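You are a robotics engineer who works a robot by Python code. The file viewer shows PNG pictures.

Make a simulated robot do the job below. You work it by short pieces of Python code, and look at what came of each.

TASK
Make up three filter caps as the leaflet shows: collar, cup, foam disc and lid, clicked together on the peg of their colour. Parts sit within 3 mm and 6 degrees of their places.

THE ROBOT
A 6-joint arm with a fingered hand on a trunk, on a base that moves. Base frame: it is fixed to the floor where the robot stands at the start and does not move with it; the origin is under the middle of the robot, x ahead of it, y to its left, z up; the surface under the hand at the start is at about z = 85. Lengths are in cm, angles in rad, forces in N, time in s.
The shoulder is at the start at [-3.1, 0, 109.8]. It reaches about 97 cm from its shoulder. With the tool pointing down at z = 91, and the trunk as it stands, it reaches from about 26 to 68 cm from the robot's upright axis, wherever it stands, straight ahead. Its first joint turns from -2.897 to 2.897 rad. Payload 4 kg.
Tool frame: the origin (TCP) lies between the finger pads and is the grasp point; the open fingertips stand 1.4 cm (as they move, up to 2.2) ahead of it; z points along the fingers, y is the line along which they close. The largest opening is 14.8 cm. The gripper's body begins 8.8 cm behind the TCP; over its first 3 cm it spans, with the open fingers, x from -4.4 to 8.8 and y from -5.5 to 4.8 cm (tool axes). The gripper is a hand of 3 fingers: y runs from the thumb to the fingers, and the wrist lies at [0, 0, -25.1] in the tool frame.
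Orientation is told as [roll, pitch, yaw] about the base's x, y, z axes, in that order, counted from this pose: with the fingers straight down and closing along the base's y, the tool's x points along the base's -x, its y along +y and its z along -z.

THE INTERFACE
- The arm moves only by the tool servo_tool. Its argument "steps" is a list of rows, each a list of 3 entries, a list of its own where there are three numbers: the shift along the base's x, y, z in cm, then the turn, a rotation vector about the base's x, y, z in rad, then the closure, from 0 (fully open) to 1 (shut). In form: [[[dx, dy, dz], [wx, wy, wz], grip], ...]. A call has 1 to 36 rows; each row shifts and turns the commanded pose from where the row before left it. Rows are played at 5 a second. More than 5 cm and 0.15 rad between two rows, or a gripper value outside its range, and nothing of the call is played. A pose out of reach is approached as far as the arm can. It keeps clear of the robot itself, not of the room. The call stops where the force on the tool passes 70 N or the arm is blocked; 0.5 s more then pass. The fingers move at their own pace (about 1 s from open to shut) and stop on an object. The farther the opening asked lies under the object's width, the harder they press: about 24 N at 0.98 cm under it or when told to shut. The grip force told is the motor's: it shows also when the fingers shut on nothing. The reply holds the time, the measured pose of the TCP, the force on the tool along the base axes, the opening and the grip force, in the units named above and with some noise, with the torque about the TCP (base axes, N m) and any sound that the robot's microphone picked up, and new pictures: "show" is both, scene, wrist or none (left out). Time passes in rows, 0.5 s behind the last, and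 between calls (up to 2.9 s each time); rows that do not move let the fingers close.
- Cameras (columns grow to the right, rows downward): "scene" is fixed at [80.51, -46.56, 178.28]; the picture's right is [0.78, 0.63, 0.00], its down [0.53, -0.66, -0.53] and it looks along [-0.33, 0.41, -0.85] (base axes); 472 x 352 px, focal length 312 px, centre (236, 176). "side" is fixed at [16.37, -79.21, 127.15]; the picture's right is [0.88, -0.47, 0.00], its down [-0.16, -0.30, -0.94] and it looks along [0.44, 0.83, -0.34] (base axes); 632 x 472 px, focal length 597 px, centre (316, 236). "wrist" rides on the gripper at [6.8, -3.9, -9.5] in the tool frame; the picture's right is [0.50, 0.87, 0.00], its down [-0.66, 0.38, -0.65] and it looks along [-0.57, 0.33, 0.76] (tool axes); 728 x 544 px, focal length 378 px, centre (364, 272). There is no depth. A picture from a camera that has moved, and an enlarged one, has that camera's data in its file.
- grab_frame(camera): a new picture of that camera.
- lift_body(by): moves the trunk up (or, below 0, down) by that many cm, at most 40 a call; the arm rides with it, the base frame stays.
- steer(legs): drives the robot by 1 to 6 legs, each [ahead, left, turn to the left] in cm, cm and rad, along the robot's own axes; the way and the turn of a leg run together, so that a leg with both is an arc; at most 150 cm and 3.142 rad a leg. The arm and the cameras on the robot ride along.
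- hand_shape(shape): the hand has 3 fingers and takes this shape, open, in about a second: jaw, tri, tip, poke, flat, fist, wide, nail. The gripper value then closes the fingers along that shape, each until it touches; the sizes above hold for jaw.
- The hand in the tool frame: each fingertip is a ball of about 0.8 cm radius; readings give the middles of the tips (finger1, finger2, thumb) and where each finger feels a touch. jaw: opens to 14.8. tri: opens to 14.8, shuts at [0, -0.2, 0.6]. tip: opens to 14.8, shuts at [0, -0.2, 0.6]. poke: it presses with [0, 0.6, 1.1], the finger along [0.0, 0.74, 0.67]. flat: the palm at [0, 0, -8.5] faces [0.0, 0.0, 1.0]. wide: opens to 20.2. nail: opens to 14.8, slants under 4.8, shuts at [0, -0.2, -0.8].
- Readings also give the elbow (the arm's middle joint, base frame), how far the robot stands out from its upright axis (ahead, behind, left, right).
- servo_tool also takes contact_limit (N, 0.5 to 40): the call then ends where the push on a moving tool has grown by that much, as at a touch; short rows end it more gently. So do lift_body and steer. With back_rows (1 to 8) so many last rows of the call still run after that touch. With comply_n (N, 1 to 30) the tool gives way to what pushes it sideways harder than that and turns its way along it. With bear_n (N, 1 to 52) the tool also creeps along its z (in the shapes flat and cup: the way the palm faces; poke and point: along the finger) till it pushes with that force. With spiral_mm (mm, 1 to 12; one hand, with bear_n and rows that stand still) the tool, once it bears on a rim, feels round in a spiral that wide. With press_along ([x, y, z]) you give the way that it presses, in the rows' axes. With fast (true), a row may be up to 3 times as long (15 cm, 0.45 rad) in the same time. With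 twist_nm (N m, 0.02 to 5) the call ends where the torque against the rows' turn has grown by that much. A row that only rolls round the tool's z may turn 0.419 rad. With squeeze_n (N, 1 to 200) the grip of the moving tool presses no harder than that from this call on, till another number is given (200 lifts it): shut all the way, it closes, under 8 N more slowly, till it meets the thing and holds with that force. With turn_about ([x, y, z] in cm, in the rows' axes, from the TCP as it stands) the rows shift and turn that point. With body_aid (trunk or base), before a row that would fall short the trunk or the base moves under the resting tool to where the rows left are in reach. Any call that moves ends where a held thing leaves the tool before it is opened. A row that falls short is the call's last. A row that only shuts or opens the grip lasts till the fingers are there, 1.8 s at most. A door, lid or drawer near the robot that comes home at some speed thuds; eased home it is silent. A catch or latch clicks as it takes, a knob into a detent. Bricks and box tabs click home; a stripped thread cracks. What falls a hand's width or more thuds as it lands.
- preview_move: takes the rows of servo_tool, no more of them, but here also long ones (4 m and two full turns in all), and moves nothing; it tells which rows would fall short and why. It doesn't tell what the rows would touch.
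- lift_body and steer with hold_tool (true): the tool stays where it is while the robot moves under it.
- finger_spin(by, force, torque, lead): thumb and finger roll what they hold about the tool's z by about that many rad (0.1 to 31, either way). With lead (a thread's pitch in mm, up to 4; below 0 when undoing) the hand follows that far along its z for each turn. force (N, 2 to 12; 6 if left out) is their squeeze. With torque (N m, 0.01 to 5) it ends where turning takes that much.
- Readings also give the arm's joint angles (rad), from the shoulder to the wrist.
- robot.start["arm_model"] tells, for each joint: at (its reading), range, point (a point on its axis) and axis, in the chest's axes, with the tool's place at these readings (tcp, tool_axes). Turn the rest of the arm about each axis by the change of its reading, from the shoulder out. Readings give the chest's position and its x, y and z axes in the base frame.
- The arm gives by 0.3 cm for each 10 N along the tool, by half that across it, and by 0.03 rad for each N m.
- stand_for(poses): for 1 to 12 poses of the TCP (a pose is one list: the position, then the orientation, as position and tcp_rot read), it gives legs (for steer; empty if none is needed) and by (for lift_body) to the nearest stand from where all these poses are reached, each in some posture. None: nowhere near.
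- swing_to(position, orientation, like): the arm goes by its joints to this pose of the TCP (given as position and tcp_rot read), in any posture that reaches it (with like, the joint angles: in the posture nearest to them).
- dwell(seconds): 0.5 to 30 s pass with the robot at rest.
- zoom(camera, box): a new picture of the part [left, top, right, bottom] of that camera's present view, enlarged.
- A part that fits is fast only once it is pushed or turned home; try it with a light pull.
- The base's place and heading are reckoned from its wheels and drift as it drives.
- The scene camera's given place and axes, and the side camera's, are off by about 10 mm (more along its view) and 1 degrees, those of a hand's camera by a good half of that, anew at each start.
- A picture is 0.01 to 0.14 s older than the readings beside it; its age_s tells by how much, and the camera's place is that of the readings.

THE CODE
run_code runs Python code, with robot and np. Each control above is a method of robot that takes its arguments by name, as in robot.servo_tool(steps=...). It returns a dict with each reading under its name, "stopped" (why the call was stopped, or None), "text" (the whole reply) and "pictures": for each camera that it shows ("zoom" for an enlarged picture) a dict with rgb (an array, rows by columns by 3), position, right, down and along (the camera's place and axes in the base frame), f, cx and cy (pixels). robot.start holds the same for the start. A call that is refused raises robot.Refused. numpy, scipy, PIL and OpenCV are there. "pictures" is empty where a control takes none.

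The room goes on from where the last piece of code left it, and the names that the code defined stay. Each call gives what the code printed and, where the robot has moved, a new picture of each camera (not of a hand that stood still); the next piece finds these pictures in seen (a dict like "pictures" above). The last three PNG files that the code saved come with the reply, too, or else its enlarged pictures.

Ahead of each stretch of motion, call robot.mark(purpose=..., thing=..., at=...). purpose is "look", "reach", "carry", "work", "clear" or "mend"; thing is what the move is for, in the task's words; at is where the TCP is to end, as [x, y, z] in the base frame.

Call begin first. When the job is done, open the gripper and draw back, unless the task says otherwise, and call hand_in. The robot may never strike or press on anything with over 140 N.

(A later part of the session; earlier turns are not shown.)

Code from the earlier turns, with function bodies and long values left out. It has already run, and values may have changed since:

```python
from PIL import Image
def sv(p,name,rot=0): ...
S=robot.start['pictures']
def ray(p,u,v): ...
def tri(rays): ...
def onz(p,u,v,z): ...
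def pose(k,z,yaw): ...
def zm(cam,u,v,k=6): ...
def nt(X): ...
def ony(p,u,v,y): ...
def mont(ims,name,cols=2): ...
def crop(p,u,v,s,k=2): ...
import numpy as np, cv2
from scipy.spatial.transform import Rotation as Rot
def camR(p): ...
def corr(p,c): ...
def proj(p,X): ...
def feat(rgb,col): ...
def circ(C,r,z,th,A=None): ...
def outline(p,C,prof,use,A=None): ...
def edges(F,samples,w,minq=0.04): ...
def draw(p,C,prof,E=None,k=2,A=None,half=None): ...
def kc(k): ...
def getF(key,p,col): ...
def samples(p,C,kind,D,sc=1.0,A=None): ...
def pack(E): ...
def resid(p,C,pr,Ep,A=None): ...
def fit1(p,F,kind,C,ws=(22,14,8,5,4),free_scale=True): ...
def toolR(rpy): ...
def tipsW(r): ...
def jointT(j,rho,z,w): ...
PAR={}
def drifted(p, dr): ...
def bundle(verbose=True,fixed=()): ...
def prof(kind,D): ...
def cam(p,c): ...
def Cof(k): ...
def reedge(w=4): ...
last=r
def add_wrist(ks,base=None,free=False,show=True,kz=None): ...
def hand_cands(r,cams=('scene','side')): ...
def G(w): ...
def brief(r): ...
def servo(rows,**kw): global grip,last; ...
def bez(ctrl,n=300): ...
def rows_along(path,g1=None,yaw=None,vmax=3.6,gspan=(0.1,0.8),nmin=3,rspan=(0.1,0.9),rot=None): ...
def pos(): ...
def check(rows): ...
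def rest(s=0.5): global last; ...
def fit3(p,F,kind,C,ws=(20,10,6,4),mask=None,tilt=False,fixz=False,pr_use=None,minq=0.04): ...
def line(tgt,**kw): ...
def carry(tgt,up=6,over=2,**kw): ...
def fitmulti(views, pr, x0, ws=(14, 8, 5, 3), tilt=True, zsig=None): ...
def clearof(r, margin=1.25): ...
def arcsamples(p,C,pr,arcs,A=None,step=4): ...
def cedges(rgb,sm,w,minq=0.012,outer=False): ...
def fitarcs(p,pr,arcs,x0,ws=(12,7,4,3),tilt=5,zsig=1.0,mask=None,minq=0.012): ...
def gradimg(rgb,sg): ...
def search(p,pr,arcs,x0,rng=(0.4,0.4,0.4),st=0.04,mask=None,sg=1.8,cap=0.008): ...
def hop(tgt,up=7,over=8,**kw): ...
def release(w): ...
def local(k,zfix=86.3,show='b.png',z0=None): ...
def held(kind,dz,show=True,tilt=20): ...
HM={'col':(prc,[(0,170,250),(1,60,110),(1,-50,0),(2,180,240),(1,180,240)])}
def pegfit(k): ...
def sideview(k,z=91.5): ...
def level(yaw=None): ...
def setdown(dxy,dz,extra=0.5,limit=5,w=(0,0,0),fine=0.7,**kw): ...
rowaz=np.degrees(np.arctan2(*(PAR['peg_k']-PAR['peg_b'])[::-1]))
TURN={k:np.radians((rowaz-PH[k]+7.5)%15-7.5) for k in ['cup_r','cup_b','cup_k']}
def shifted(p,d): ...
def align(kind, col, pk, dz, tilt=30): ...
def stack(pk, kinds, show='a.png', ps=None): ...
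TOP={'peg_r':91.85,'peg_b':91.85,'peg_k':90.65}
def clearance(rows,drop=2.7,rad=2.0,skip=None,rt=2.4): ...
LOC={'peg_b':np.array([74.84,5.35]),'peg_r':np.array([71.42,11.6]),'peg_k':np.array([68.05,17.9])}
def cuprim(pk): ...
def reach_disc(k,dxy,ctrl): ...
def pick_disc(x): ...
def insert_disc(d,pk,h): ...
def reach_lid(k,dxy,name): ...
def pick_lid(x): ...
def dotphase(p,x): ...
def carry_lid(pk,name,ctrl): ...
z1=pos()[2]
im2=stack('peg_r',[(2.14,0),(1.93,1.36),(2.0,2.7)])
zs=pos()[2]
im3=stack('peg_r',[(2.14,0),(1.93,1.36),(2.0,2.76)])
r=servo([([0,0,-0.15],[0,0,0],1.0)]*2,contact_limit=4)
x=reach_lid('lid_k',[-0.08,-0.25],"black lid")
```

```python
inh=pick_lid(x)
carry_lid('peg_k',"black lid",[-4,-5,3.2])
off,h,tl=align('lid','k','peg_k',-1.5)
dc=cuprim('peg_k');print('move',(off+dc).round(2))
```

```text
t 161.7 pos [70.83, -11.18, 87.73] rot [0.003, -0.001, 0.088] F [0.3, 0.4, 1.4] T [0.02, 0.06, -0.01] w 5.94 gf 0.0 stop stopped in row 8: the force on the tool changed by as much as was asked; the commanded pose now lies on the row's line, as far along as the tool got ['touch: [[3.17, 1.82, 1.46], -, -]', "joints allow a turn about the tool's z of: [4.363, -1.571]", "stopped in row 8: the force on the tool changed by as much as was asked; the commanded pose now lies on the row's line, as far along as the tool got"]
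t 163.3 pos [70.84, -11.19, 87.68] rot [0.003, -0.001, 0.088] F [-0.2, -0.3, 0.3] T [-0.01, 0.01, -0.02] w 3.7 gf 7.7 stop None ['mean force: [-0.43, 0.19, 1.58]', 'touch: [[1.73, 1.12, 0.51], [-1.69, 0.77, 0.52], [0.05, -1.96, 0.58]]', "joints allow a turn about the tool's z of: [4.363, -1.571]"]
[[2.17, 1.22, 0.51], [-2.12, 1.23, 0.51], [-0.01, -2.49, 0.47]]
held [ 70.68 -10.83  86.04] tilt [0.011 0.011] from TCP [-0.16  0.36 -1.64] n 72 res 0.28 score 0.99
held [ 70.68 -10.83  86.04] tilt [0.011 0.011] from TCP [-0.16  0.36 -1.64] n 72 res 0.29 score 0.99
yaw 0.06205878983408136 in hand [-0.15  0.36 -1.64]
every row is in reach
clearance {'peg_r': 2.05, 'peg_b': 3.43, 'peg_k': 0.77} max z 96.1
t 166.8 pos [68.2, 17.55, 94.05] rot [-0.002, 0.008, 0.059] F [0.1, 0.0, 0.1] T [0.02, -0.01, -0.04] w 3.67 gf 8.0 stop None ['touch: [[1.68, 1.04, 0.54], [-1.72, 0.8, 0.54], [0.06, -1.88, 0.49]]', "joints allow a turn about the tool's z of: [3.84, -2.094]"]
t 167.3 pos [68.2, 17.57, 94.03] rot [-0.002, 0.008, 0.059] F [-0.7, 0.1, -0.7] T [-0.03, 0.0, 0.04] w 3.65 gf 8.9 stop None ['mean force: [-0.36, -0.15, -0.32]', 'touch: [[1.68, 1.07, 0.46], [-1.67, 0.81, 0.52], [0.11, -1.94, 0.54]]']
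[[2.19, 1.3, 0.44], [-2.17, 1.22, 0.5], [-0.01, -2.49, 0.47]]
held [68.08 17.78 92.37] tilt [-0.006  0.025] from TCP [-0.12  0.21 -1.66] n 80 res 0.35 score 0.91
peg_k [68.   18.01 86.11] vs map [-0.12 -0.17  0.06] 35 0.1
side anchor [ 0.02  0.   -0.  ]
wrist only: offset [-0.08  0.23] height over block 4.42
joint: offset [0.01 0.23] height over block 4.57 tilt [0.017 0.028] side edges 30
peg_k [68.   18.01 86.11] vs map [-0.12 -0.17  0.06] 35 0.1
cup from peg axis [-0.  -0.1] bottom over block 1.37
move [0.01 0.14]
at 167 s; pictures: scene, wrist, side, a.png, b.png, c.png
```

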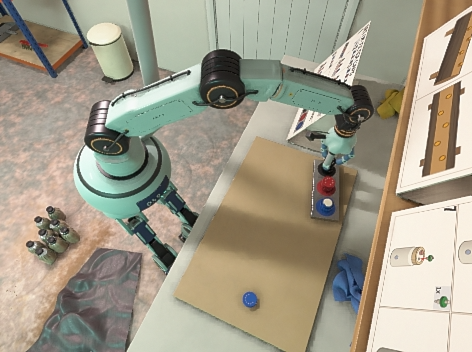

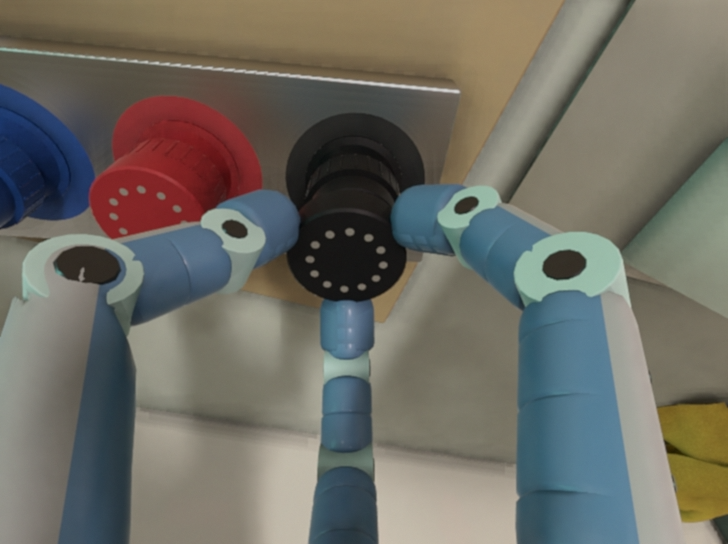

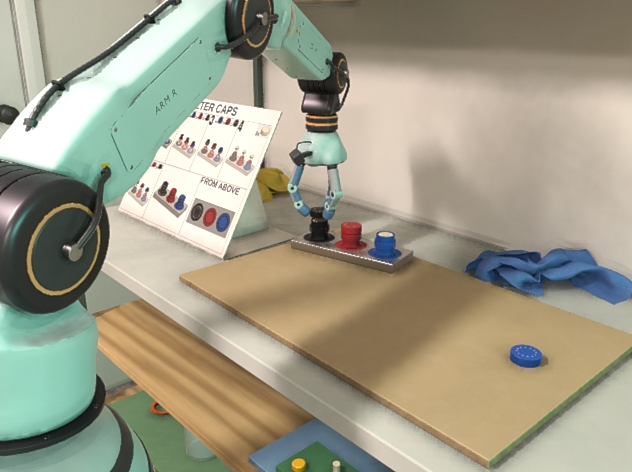

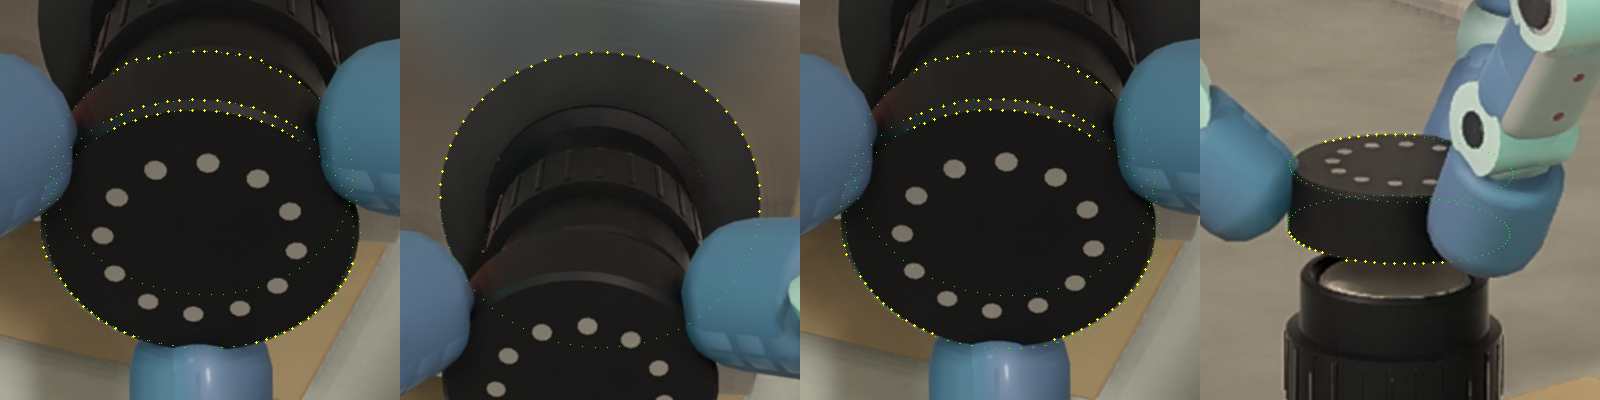

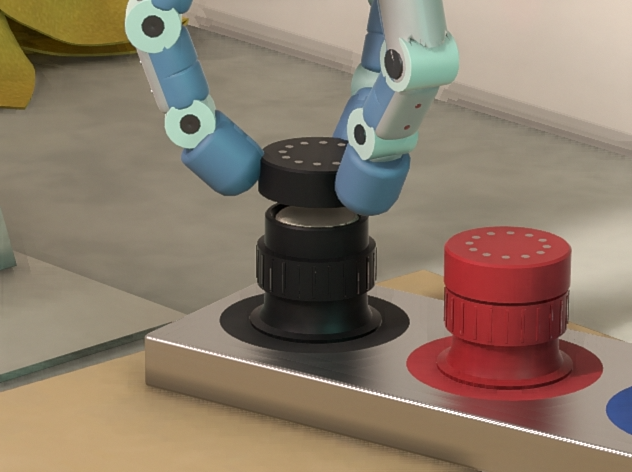

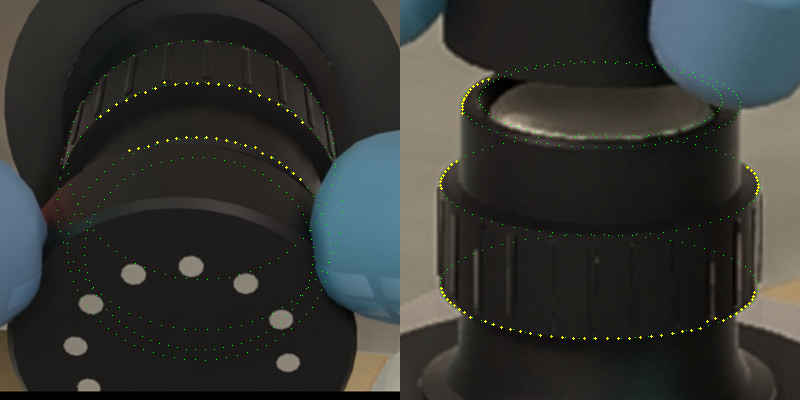

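```python
def fit_lid(pk,name,d,w,h,about):
    z0=pos()[2]
    r=setdown(d,h-2.9,extra=0.1,limit=6,w=w,fine=1.2,turn_about=about)
    went=z0-pos()[2];print('went',went,'of',h-2.76)
    ims=[stack(pk,[(2.14,0),(1.93,1.36),(2.0,2.76)])]
    if went>h-3.2:
        robot.mark(purpose="work",thing=name,at=[float(a) for a in pos()-[0,0,0.3]])
        z1=pos()[2]
        r=servo([([0,0,0],[0,0,0],1.0)]+[([0,0,-0.12],[0,0,0],1.0)]*10,contact_limit=20,squeeze_n=20);print('went',z1-pos()[2])
        ims.append(stack(pk,[(2.14,0),(1.93,1.36),(2.0,2.76)]))
    mont(ims,'a.png');return ims[-1]
im2=fit_lid('peg_k',"black lid",[-0.04,0.17],(-0.004,-0.022,0),h,[-0.1,0.25,-1.5])
```

```text
t 169.4 pos [68.29, 17.69, 92.3] rot [-0.006, -0.018, 0.059] F [0.0, 0.8, 2.4] T [-0.05, 0.07, 0.02] w 3.68 gf 7.9 stop None ['touch: [[1.65, 1.07, 0.57], [-1.65, 0.88, 0.48], [0.19, -1.92, 0.52]]', "joints allow a turn about the tool's z of: [3.84, -2.094]"]
went 1.730000000000004 of 1.8096199275660485
t 172.1 pos [68.15, 17.9, 91.94] rot [-0.002, -0.022, 0.058] F [0.3, -0.6, 17.9] T [-0.02, 0.02, 0.02] w 3.89 gf 20.4 stop None ['touch: [[1.73, 1.06, 0.37], [-1.75, 0.96, 0.4], [0.11, -1.89, 0.42]]', "joints allow a turn about the tool's z of: [3.84, -2.094]", 'heard: snap']
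went 0.35999999999999943
at 172 s; pictures: scene, wrist, side, a.png
```

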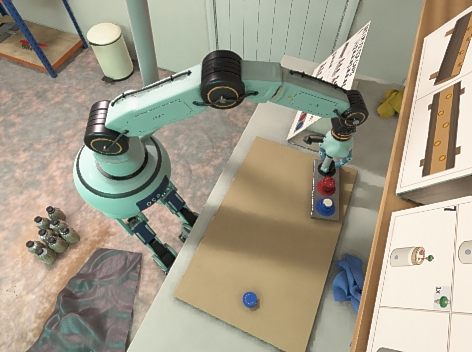

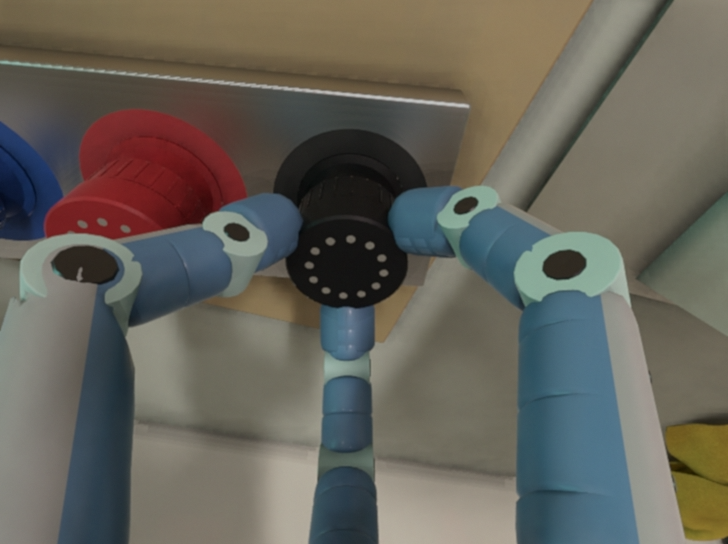

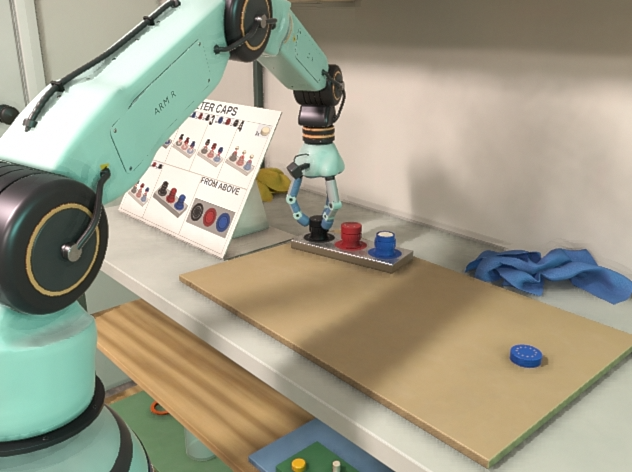

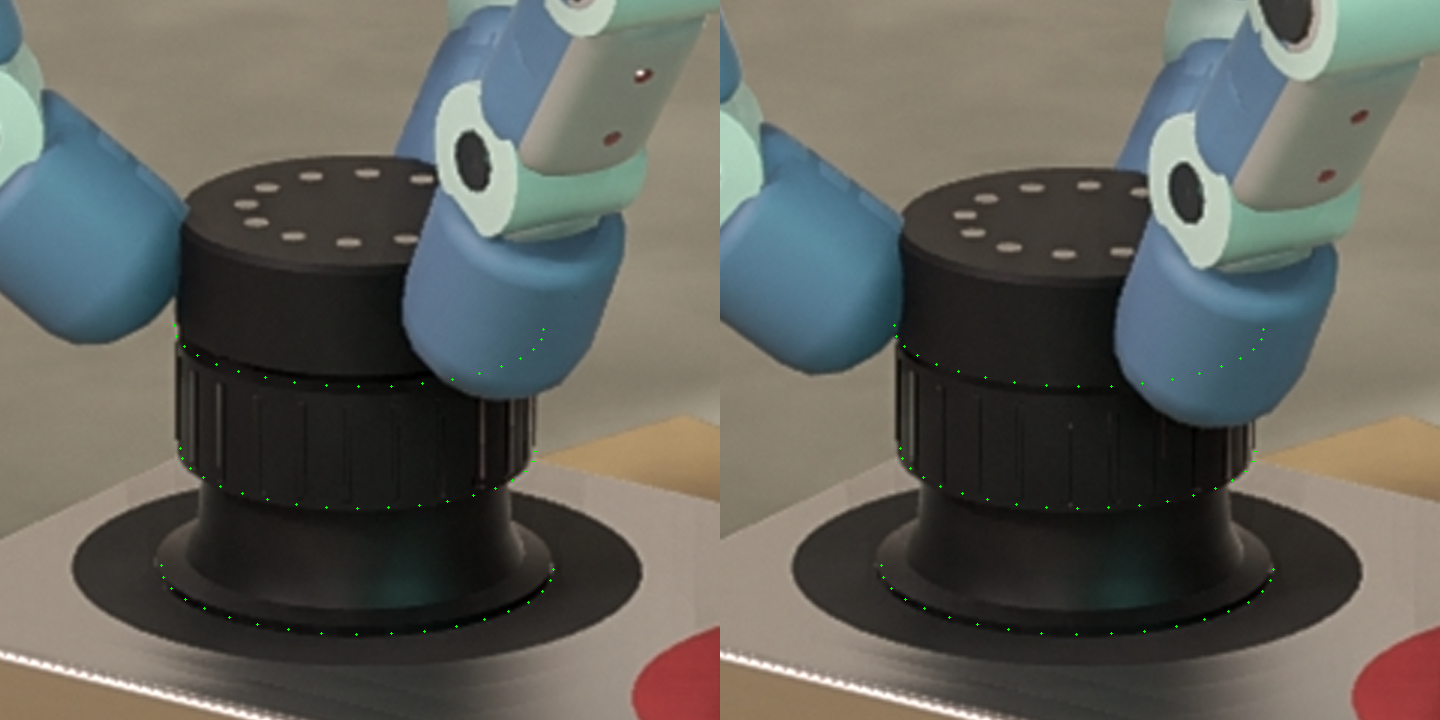

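```python
zs=pos()[2]
r=servo([([0,0,0.32],[0,0,0],1.0)]*4,contact_limit=26)
im3=stack('peg_k',[(2.14,0),(1.93,1.36),(2.0,2.76)]);print(pos()[2]-zs)
mont([im2,im3],'a.png')
```

```text
t 173.3 pos [68.04, 17.79, 92.33] rot [-0.007, -0.018, 0.059] F [0.0, -0.3, 0.1] T [-0.02, -0.03, 0.03] w 3.77 gf 20.0 stop None ['touch: [[1.7, 1.04, 0.42], [-1.7, 0.79, 0.39], [0.16, -1.9, 0.5]]', "joints allow a turn about the tool's z of: [3.84, -2.094]"]
0.39000000000000057
at 173 s; pictures: scene, wrist, side, a.png
```

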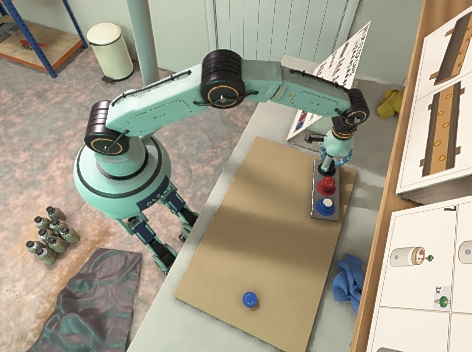

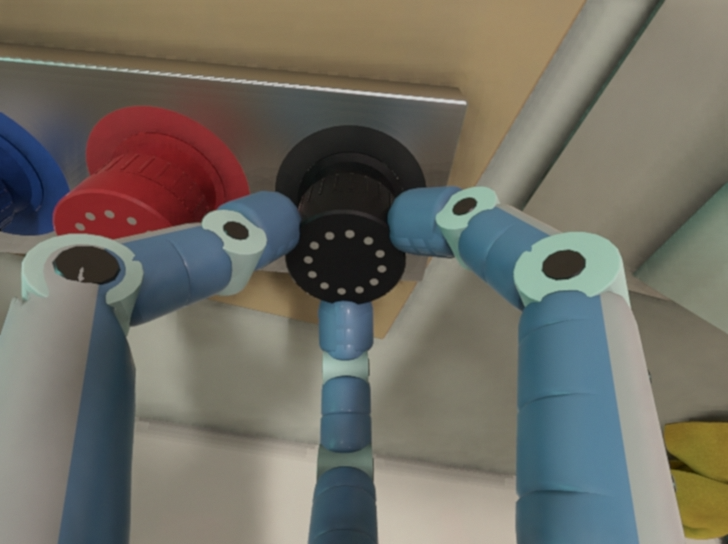

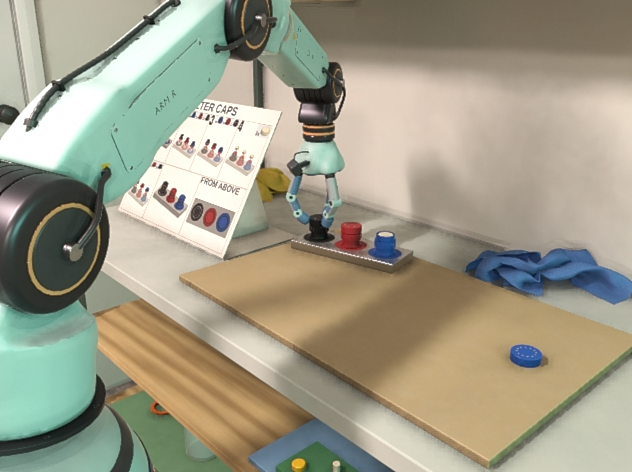

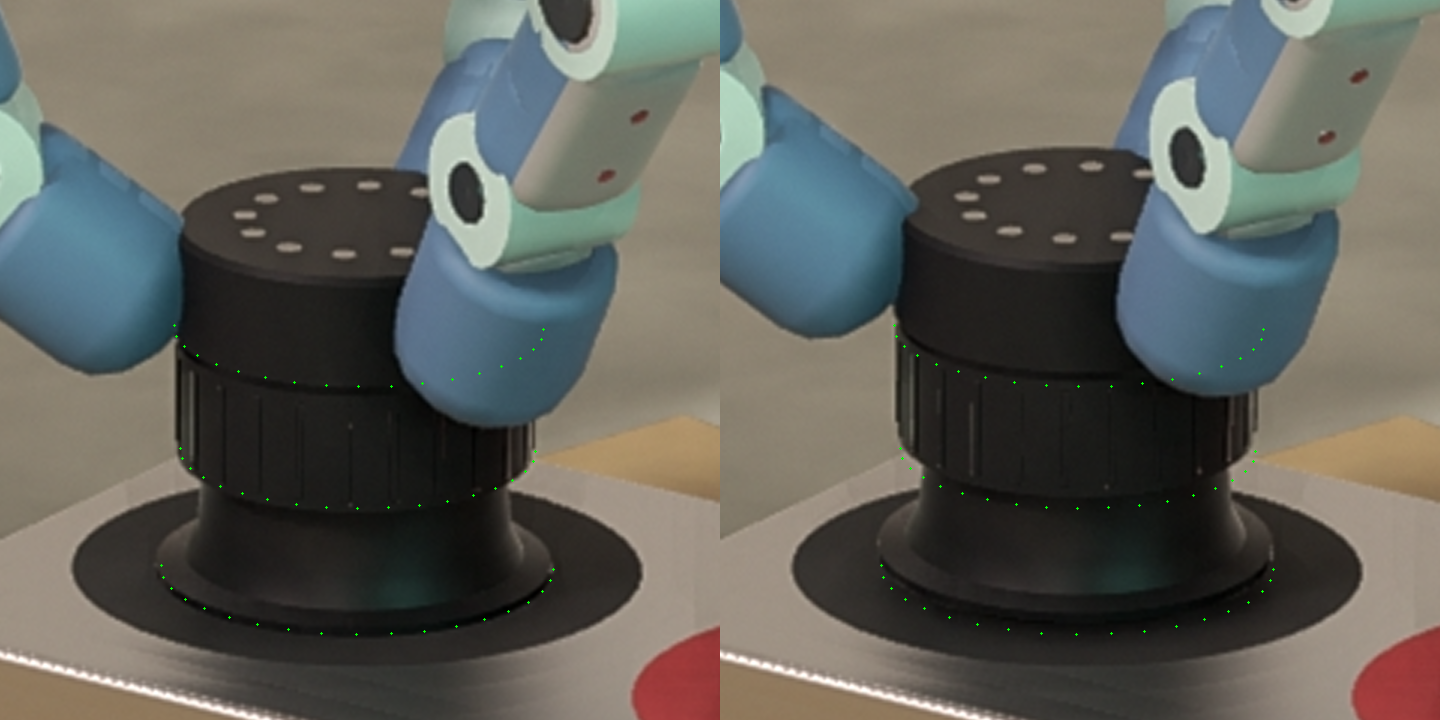

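```python
r=servo([([0,0,-0.15],[0,0,0],1.0)]*2,contact_limit=4)
robot.mark(purpose="clear",thing="black lid",at=[float(a) for a in pos()+[0,0,3]])
release(5.5)
TOP['peg_k']=92.1
k='lid_b';tgt=np.r_[PAR[k]+[-0.1,-0.15],88.45];p0=pos()
rows=rows_along(bez([p0,p0+[0,0,4],p0+[0,0,7],p0+[0,0,5],tgt+[0,8,9],tgt+[0,0,7],tgt+[0,0,3.5],tgt]),yaw=-TURN[k]-0.04,vmax=4.0,rspan=(0.2,0.8),g1=G(5.9),gspan=(0.25,0.55))
Q=pos()+np.cumsum([r_[0] for r_ in rows],0);print(Q.round(1));check(rows);clearance(rows,rad=0,rt=3.6)
```

```text
t 174.1 pos [68.14, 17.7, 92.06] rot [-0.005, -0.018, 0.059] F [0.8, -0.1, 1.0] T [-0.04, 0.0, 0.03] w 3.76 gf 20.0 stop None ['touch: [[1.71, 0.98, 0.48], [-1.7, 0.76, 0.41], [0.13, -1.85, 0.55]]', "joints allow a turn about the tool's z of: [3.84, -2.094]"]
t 175.3 pos [68.14, 17.86, 91.9] rot [-0.007, -0.018, 0.061] F [-0.1, 0.0, -0.1] T [-0.04, -0.03, 0.03] w 5.41 gf 0.0 stop None ['mean force: [0.2, 0.38, 1.07]', "joints allow a turn about the tool's z of: [3.84, -2.094]"]
[[ 68.1  17.9  92.2]
 [ 68.1  17.9  93.2]
 [ 68.2  17.6  94.7]
 [ 68.3  16.2  96.1]
 [ 68.5  13.8  96.7]
 [ 68.8  10.9  97. ]
 [ 69.1   7.8  97.1]
 [ 69.4   4.3  97. ]
 [ 69.8   0.7  96.9]
 [ 70.1  -3.1  96.8]
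 [ 70.4  -6.9  96.6]
 [ 70.8 -10.7  96.3]
 [ 71.1 -14.5  96. ]
 [ 71.4 -18.1  95.6]
 [ 71.7 -21.5  95.1]
 [ 71.9 -24.7  94.5]
 [ 72.1 -27.4  93.7]
 [ 72.3 -29.7  92.6]
 [ 72.3 -31.2  91.2]
 [ 72.4 -31.6  89.8]
 [ 72.4 -31.7  88.8]
 [ 72.4 -31.7  88.4]]
every row is in reach
clearance {'peg_r': 0.66, 'peg_b': 3.72, 'peg_k': 0.58} max z 97.1
at 175 s; pictures: scene, wrist, side
```

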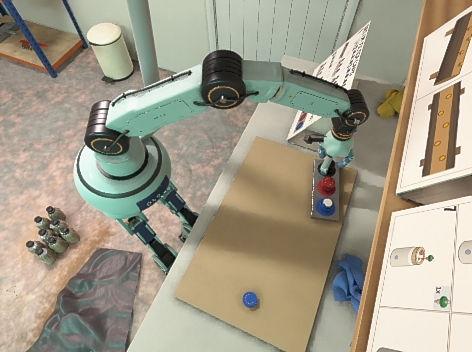

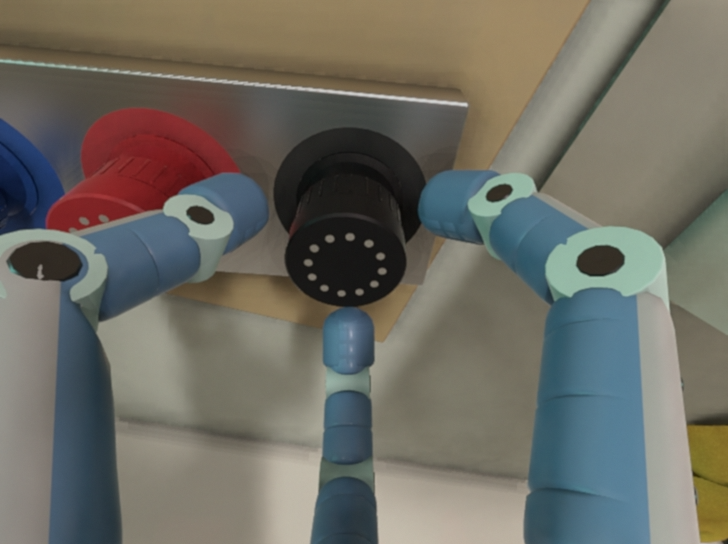

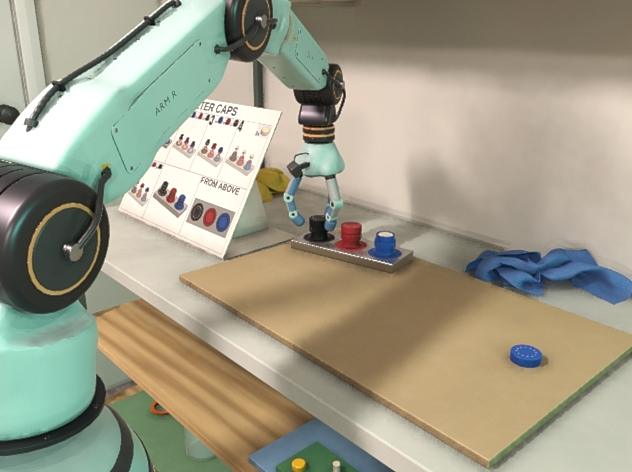

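```python
robot.mark(purpose="reach",thing="blue lid",at=[float(tgt[0]),float(tgt[1]),87.7])
servo(rows);x=local('lid_b')
Image.fromarray(stack('peg_k',[(2.14,0),(1.93,1.36),(2.0,2.76)])).save('a.png')
```

```text
t 179.9 pos [72.36, -31.83, 88.64] rot [-0.004, -0.003, -0.174] F [0.4, -0.5, -0.1] T [0.0, 0.02, -0.02] w 5.81 gf 0.1 stop None ["joints allow a turn about the tool's z of: [4.538, -1.396]"]
lid_b at [ 72.29 -31.32  86.33] vs map [-0.17  0.2   0.27] from TCP [-0.07  0.51 -2.31] 76 0.36
at 180 s; pictures: scene, wrist, side, b.png, a.png
```

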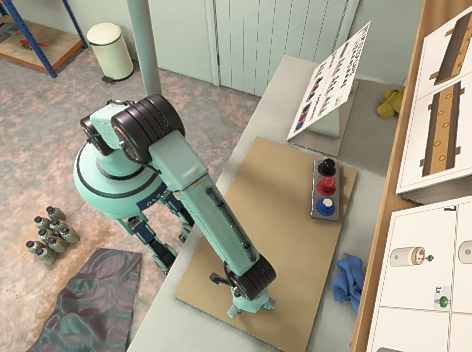

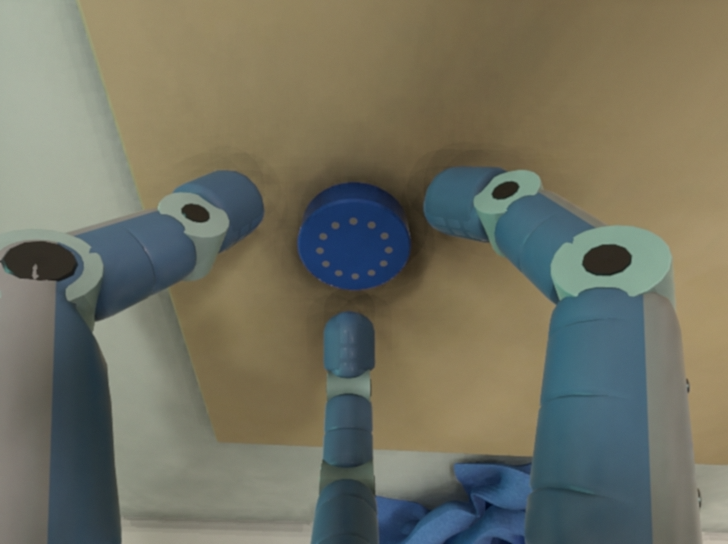

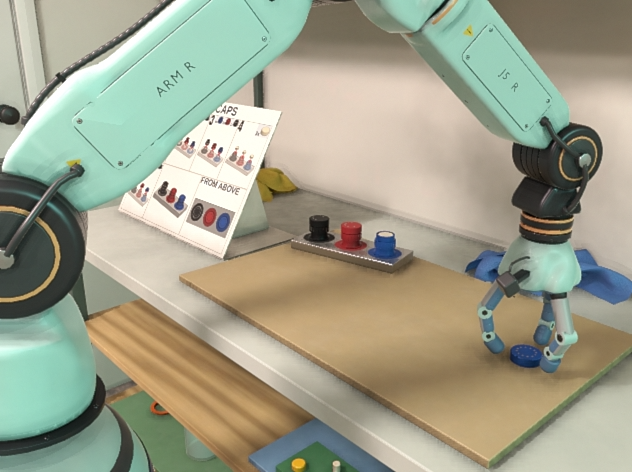

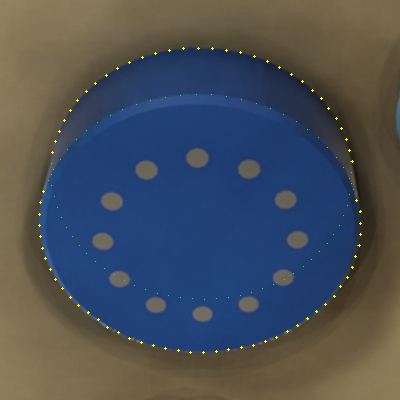

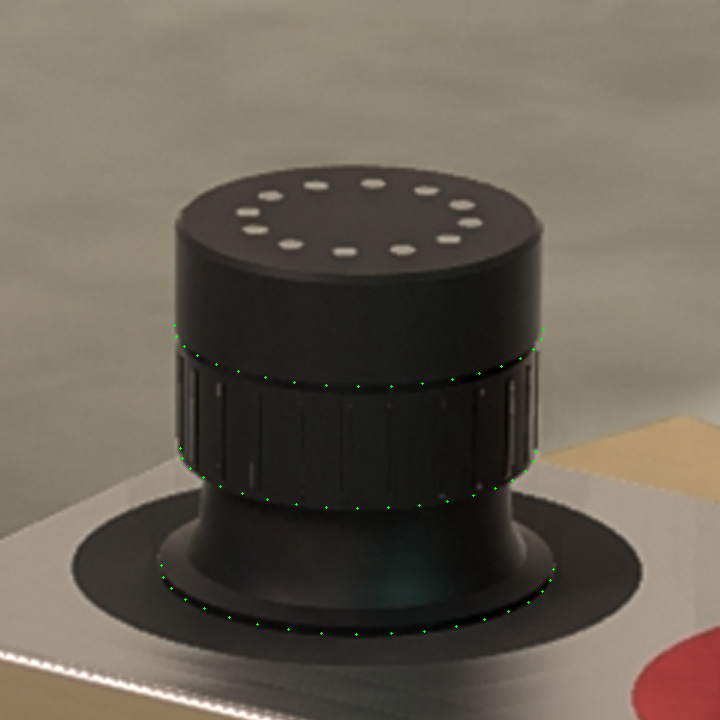

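```python
inh=pick_lid(x)
carry_lid('peg_b',"blue lid",[0,-5,3])
off,h,tl=align('lid','b','peg_b',-1.5)
dc=cuprim('peg_b');print('move',(off+dc).round(2))
```

```text
t 181.4 pos [72.28, -31.41, 87.76] rot [0.004, 0.002, -0.175] F [0.7, 1.0, 0.9] T [0.01, 0.0, 0.04] w 5.78 gf 0.1 stop stopped in row 5: the force on the tool changed by as much as was asked; the commanded pose now lies on the row's line, as far along as the tool got ['touch: [-, [-3.31, 1.65, 1.49], -]', "joints allow a turn about the tool's z of: [4.538, -1.396]", "stopped in row 5: the force on the tool changed by as much as was asked; the commanded pose now lies on the row's line, as far along as the tool got"]
t 182.5 pos [72.19, -31.52, 87.86] rot [0.002, 0.002, -0.175] F [0.0, -1.4, 2.1] T [-0.05, -0.01, -0.01] w 2.95 gf 5.7 stop None ['mean force: [-0.04, -0.2, 0.83]', 'touch: [[1.8, 1.14, 0.74], [-1.79, 1.14, 0.73], [-0.1, -2.17, 1.15]]', "joints allow a turn about the tool's z of: [4.538, -1.396]"]
[[2.43, 1.34, 0.57], [-2.29, 1.48, 0.72], [-0.03, -2.27, 0.69]]
held [ 72.31 -31.05  86.16] tilt [-0.001  0.005] from TCP [ 0.12  0.47 -1.7 ] n 79 res 0.18 score 0.98
Traceback (most recent call last):
  File "code91", line 2, in <module>
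    inh=pick_lid(x)
  File "code80", line 10, in pick_lid
    assert 3.2<r['grip_width']<4.2 and np.linalg.norm((xh[:3]-pos())-[0,0.3,-1.5])<0.5
           ^^^^^^^^^^^^^^^^^^^^^^^^^^^^^^^^^^^^^^^^^^^^^^^^^^^^^^^^^^^^^^^^^^^^^^^^^^^
AssertionError
at 183 s; pictures: scene, wrist, side, c.png
```

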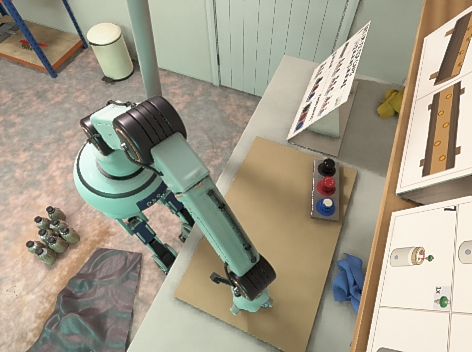

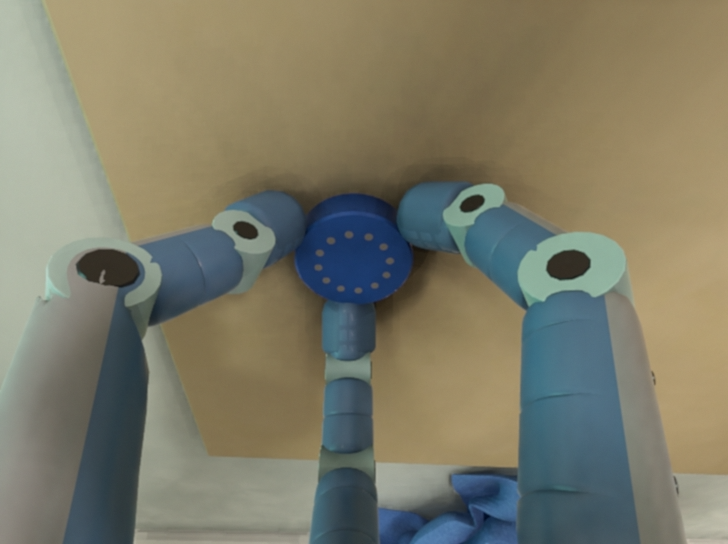

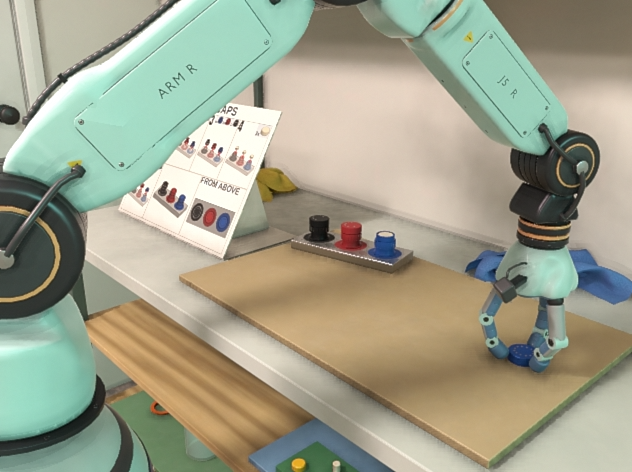

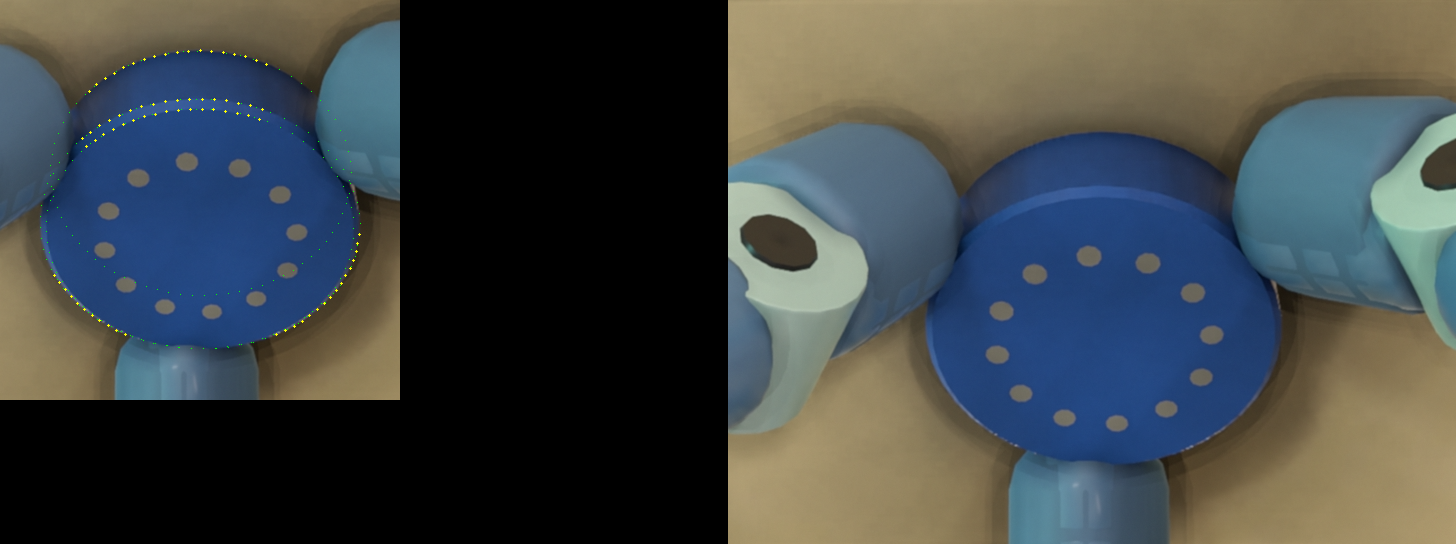

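```python
rest(1.0)
xh,im1,pw=held('lid',-1.6)
mont([zm('side',*proj(cam(S['side'],'side'),np.r_[PAR['lid_b'],88]),6)['rgb'],pw['rgb']],'a.png')
```

```text
t 183.5 pos [72.1, -31.52, 87.72] rot [0.002, 0.002, -0.175] F [0.1, -0.3, -0.3] T [0.03, -0.04, 0.0] w 3.45 gf 7.8 stop None ['mean force: [0.07, -0.15, 0.48]', 'touch: [[1.96, 1.09, 0.5], [-1.75, 1.06, 0.42], [-0.18, -1.66, 0.57]]']
[[2.31, 1.44, 0.51], [-2.17, 1.34, 0.61], [0.02, -2.28, 0.61]]
held [ 72.19 -30.97  86.2 ] tilt [0.001 0.014] from TCP [ 0.09  0.55 -1.52] n 76 res 0.18 score 0.98
at 184 s; pictures: scene, wrist, side, a.png
```

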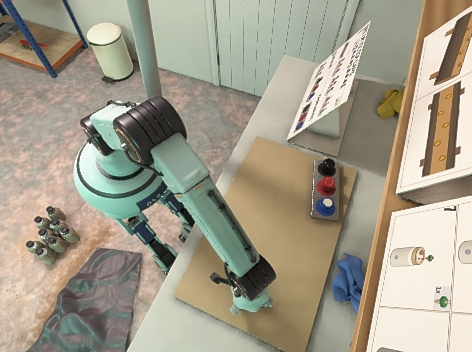

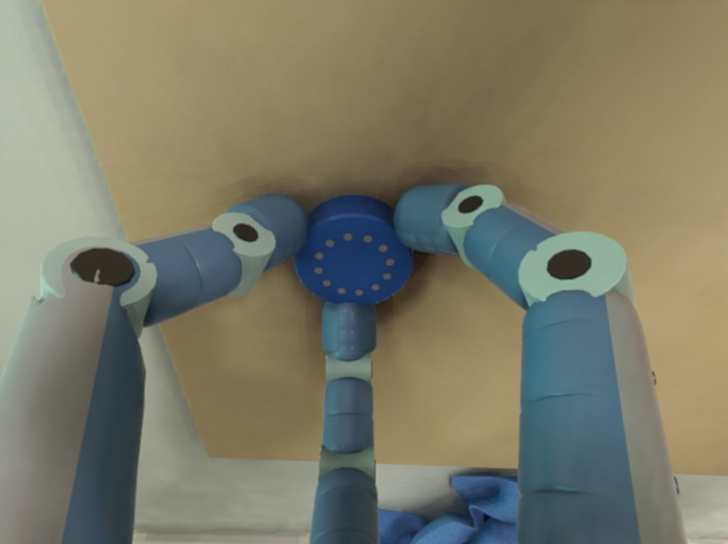

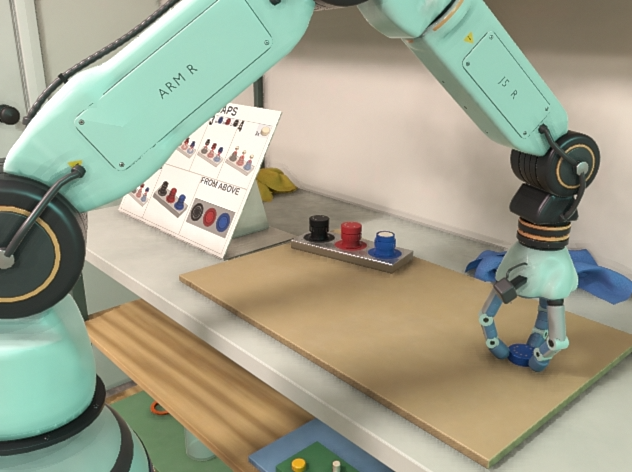

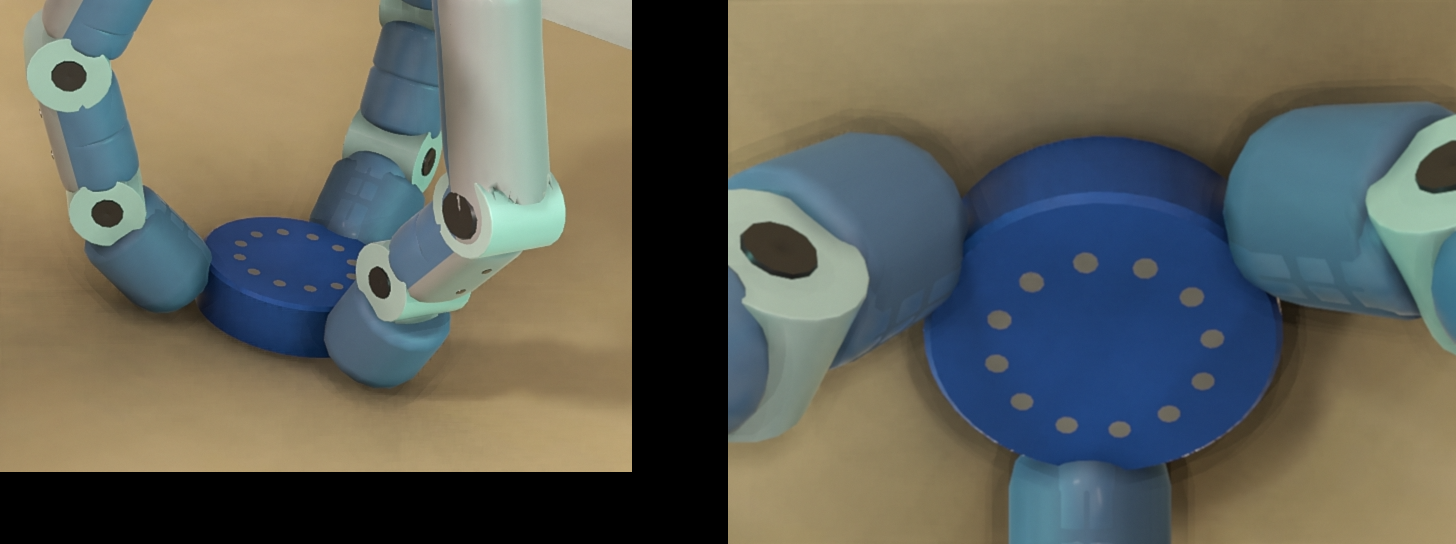

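```python
yw=last['tcp_rot'][2]
need=np.radians(rowaz-dotphase(pw,xh));yaw=((yw+need)+0.1)%(np.pi/6)-0.1
inh=Rot.from_euler('z',yaw-yw).apply(xh[:3]-pos());print('yaw',yaw,'in hand',inh.round(2))
tgt=np.r_[LOC['peg_b']+[0.0,0]-inh[:2],94.05];p0=pos()
rows=rows_along(bez([p0,p0+[0,0,4],p0+[0,0,9],tgt+[0,-5,3],tgt+[0,0,2],tgt]),yaw=yaw,vmax=3.4,rspan=(0.2,0.8));check(rows)
robot.mark(purpose="carry",thing="blue lid",at=[float(tgt[0]),float(tgt[1]),92.1])
servo(rows);rest()
a=np.degrees(yaw);HM['lid']=(HM['lid'][0],[(i,a0+a,a1+a) for i,a0,a1 in HM['lid'][1]])
off,h,tl=align('lid','b','peg_b',-1.5)
dc=cuprim('peg_b');print('move',(off+dc).round(2))
```

```text
yaw 0.3533361187299826 in hand [-0.2   0.52 -1.52]
every row is in reach
t 187.6 pos [75.18, 4.96, 94.03] rot [0.003, -0.004, 0.347] F [0.0, 0.0, -0.5] T [0.01, -0.01, 0.01] w 3.45 gf 8.1 stop None ['touch: [[1.9, 1.0, 0.46], [-1.71, 1.06, 0.45], [-0.11, -1.61, 0.63]]', "joints allow a turn about the tool's z of: [4.363, -1.571]"]
t 188.1 pos [75.18, 4.96, 94.03] rot [0.003, -0.004, 0.347] F [0.5, 0.7, 0.2] T [-0.03, 0.02, 0.03] w 3.47 gf 8.3 stop None ['mean force: [0.21, -0.17, 0.33]', 'touch: [[1.95, 0.98, 0.44], [-1.69, 1.14, 0.55], [-0.06, -1.67, 0.54]]']
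[[2.31, 1.44, 0.51], [-2.2, 1.32, 0.5], [-0.01, -2.17, 0.54]]
held [74.89  5.36 92.63] tilt [-0.007  0.001] from TCP [-0.29  0.4  -1.4 ] n 79 res 0.2 score 0.95
peg_b [74.77  5.29 86.31] vs map [-0.18 -0.08  0.26] 31 0.1
side anchor [ 0.01 -0.    0.  ]
wrist only: offset [-0.12 -0.07] height over block 4.48
joint: offset [-0.05 -0.04] height over block 4.62 tilt [0.018 0.012] side edges 25
peg_b [74.77  5.29 86.31] vs map [-0.18 -0.08  0.25] 31 0.09
cup from peg axis [-0.02  0.01] bottom over block 1.33
move [-0.07 -0.03]
at 188 s; pictures: scene, wrist, side, a.png, b.png, c.png
```

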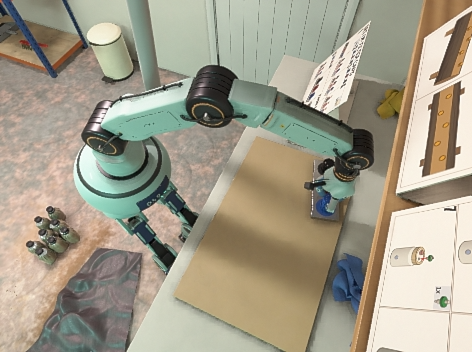

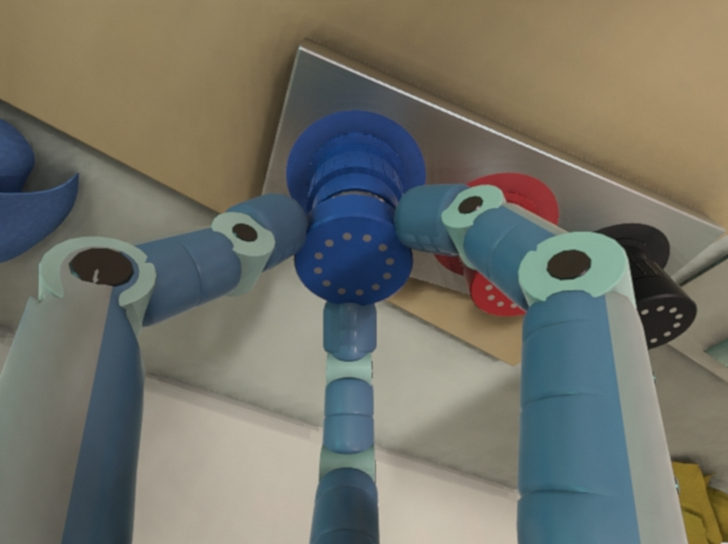

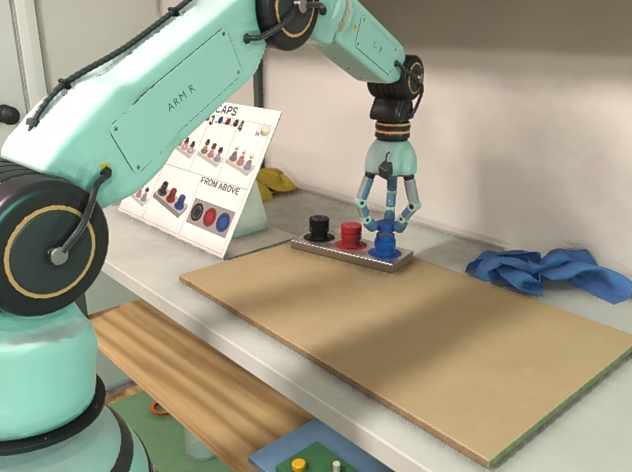

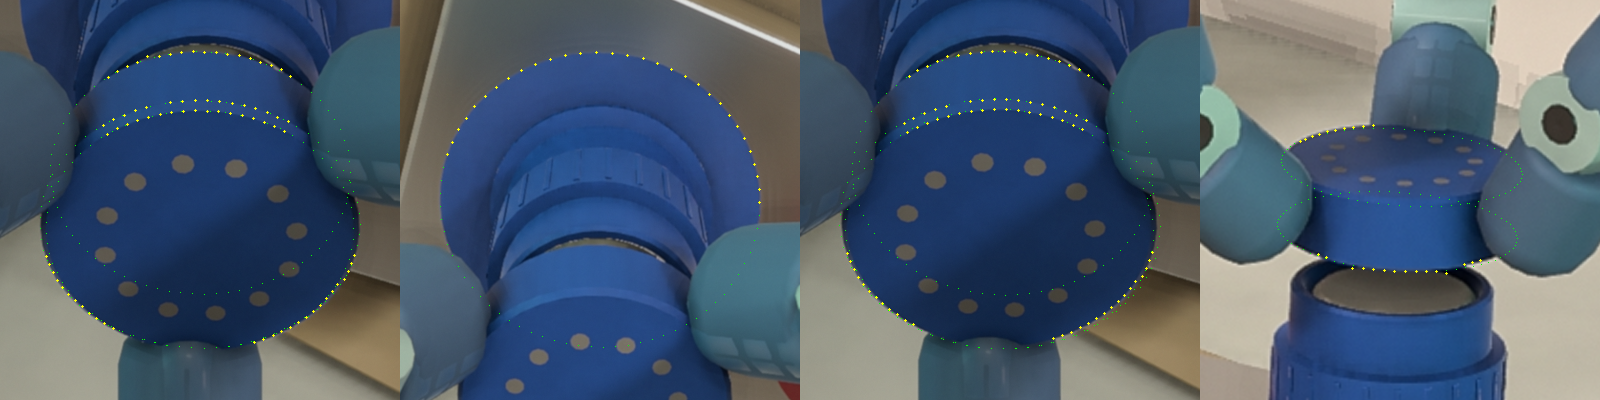

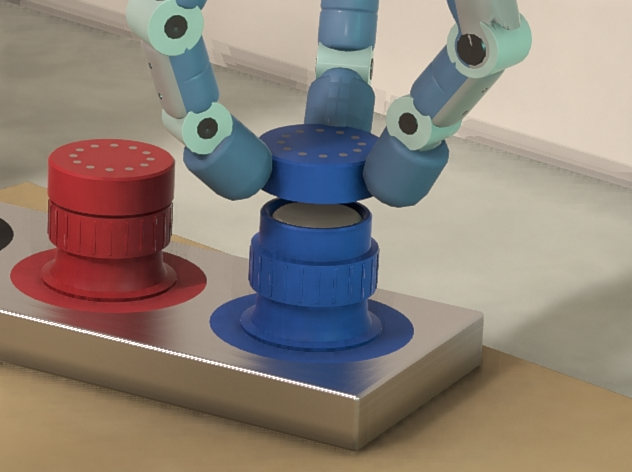

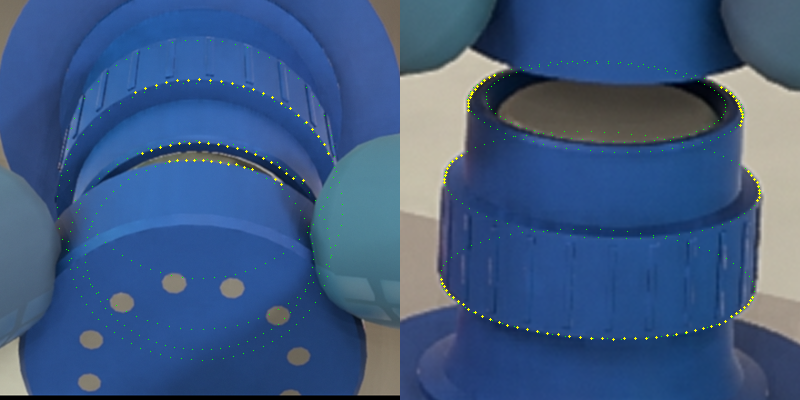

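```python
im2=fit_lid('peg_b',"blue lid",[-0.12,-0.04],(-0.003,-0.003,0),h,[-0.25,0.45,-1.45])
```

```text
t 190.2 pos [75.0, 4.81, 92.25] rot [-0.005, -0.005, 0.348] F [0.4, -0.3, 0.2] T [-0.02, 0.05, 0.02] w 3.43 gf 8.6 stop None ['touch: [[1.87, 1.03, 0.53], [-1.64, 1.1, 0.5], [-0.15, -1.71, 0.47]]', "joints allow a turn about the tool's z of: [4.363, -1.571]"]
went 1.7800000000000011 of 1.8555458879487947
t 192.6 pos [74.95, 4.85, 91.97] rot [-0.005, -0.012, 0.347] F [-0.6, -0.7, 18.3] T [0.0, 0.03, -0.01] w 3.59 gf 19.6 stop None ['touch: [[1.92, 0.99, 0.36], [-1.67, 1.04, 0.47], [-0.07, -1.66, 0.44]]', "joints allow a turn about the tool's z of: [4.363, -1.571]", 'heard: snap']
went 0.28000000000000114
at 193 s; pictures: scene, wrist, side, a.png
```

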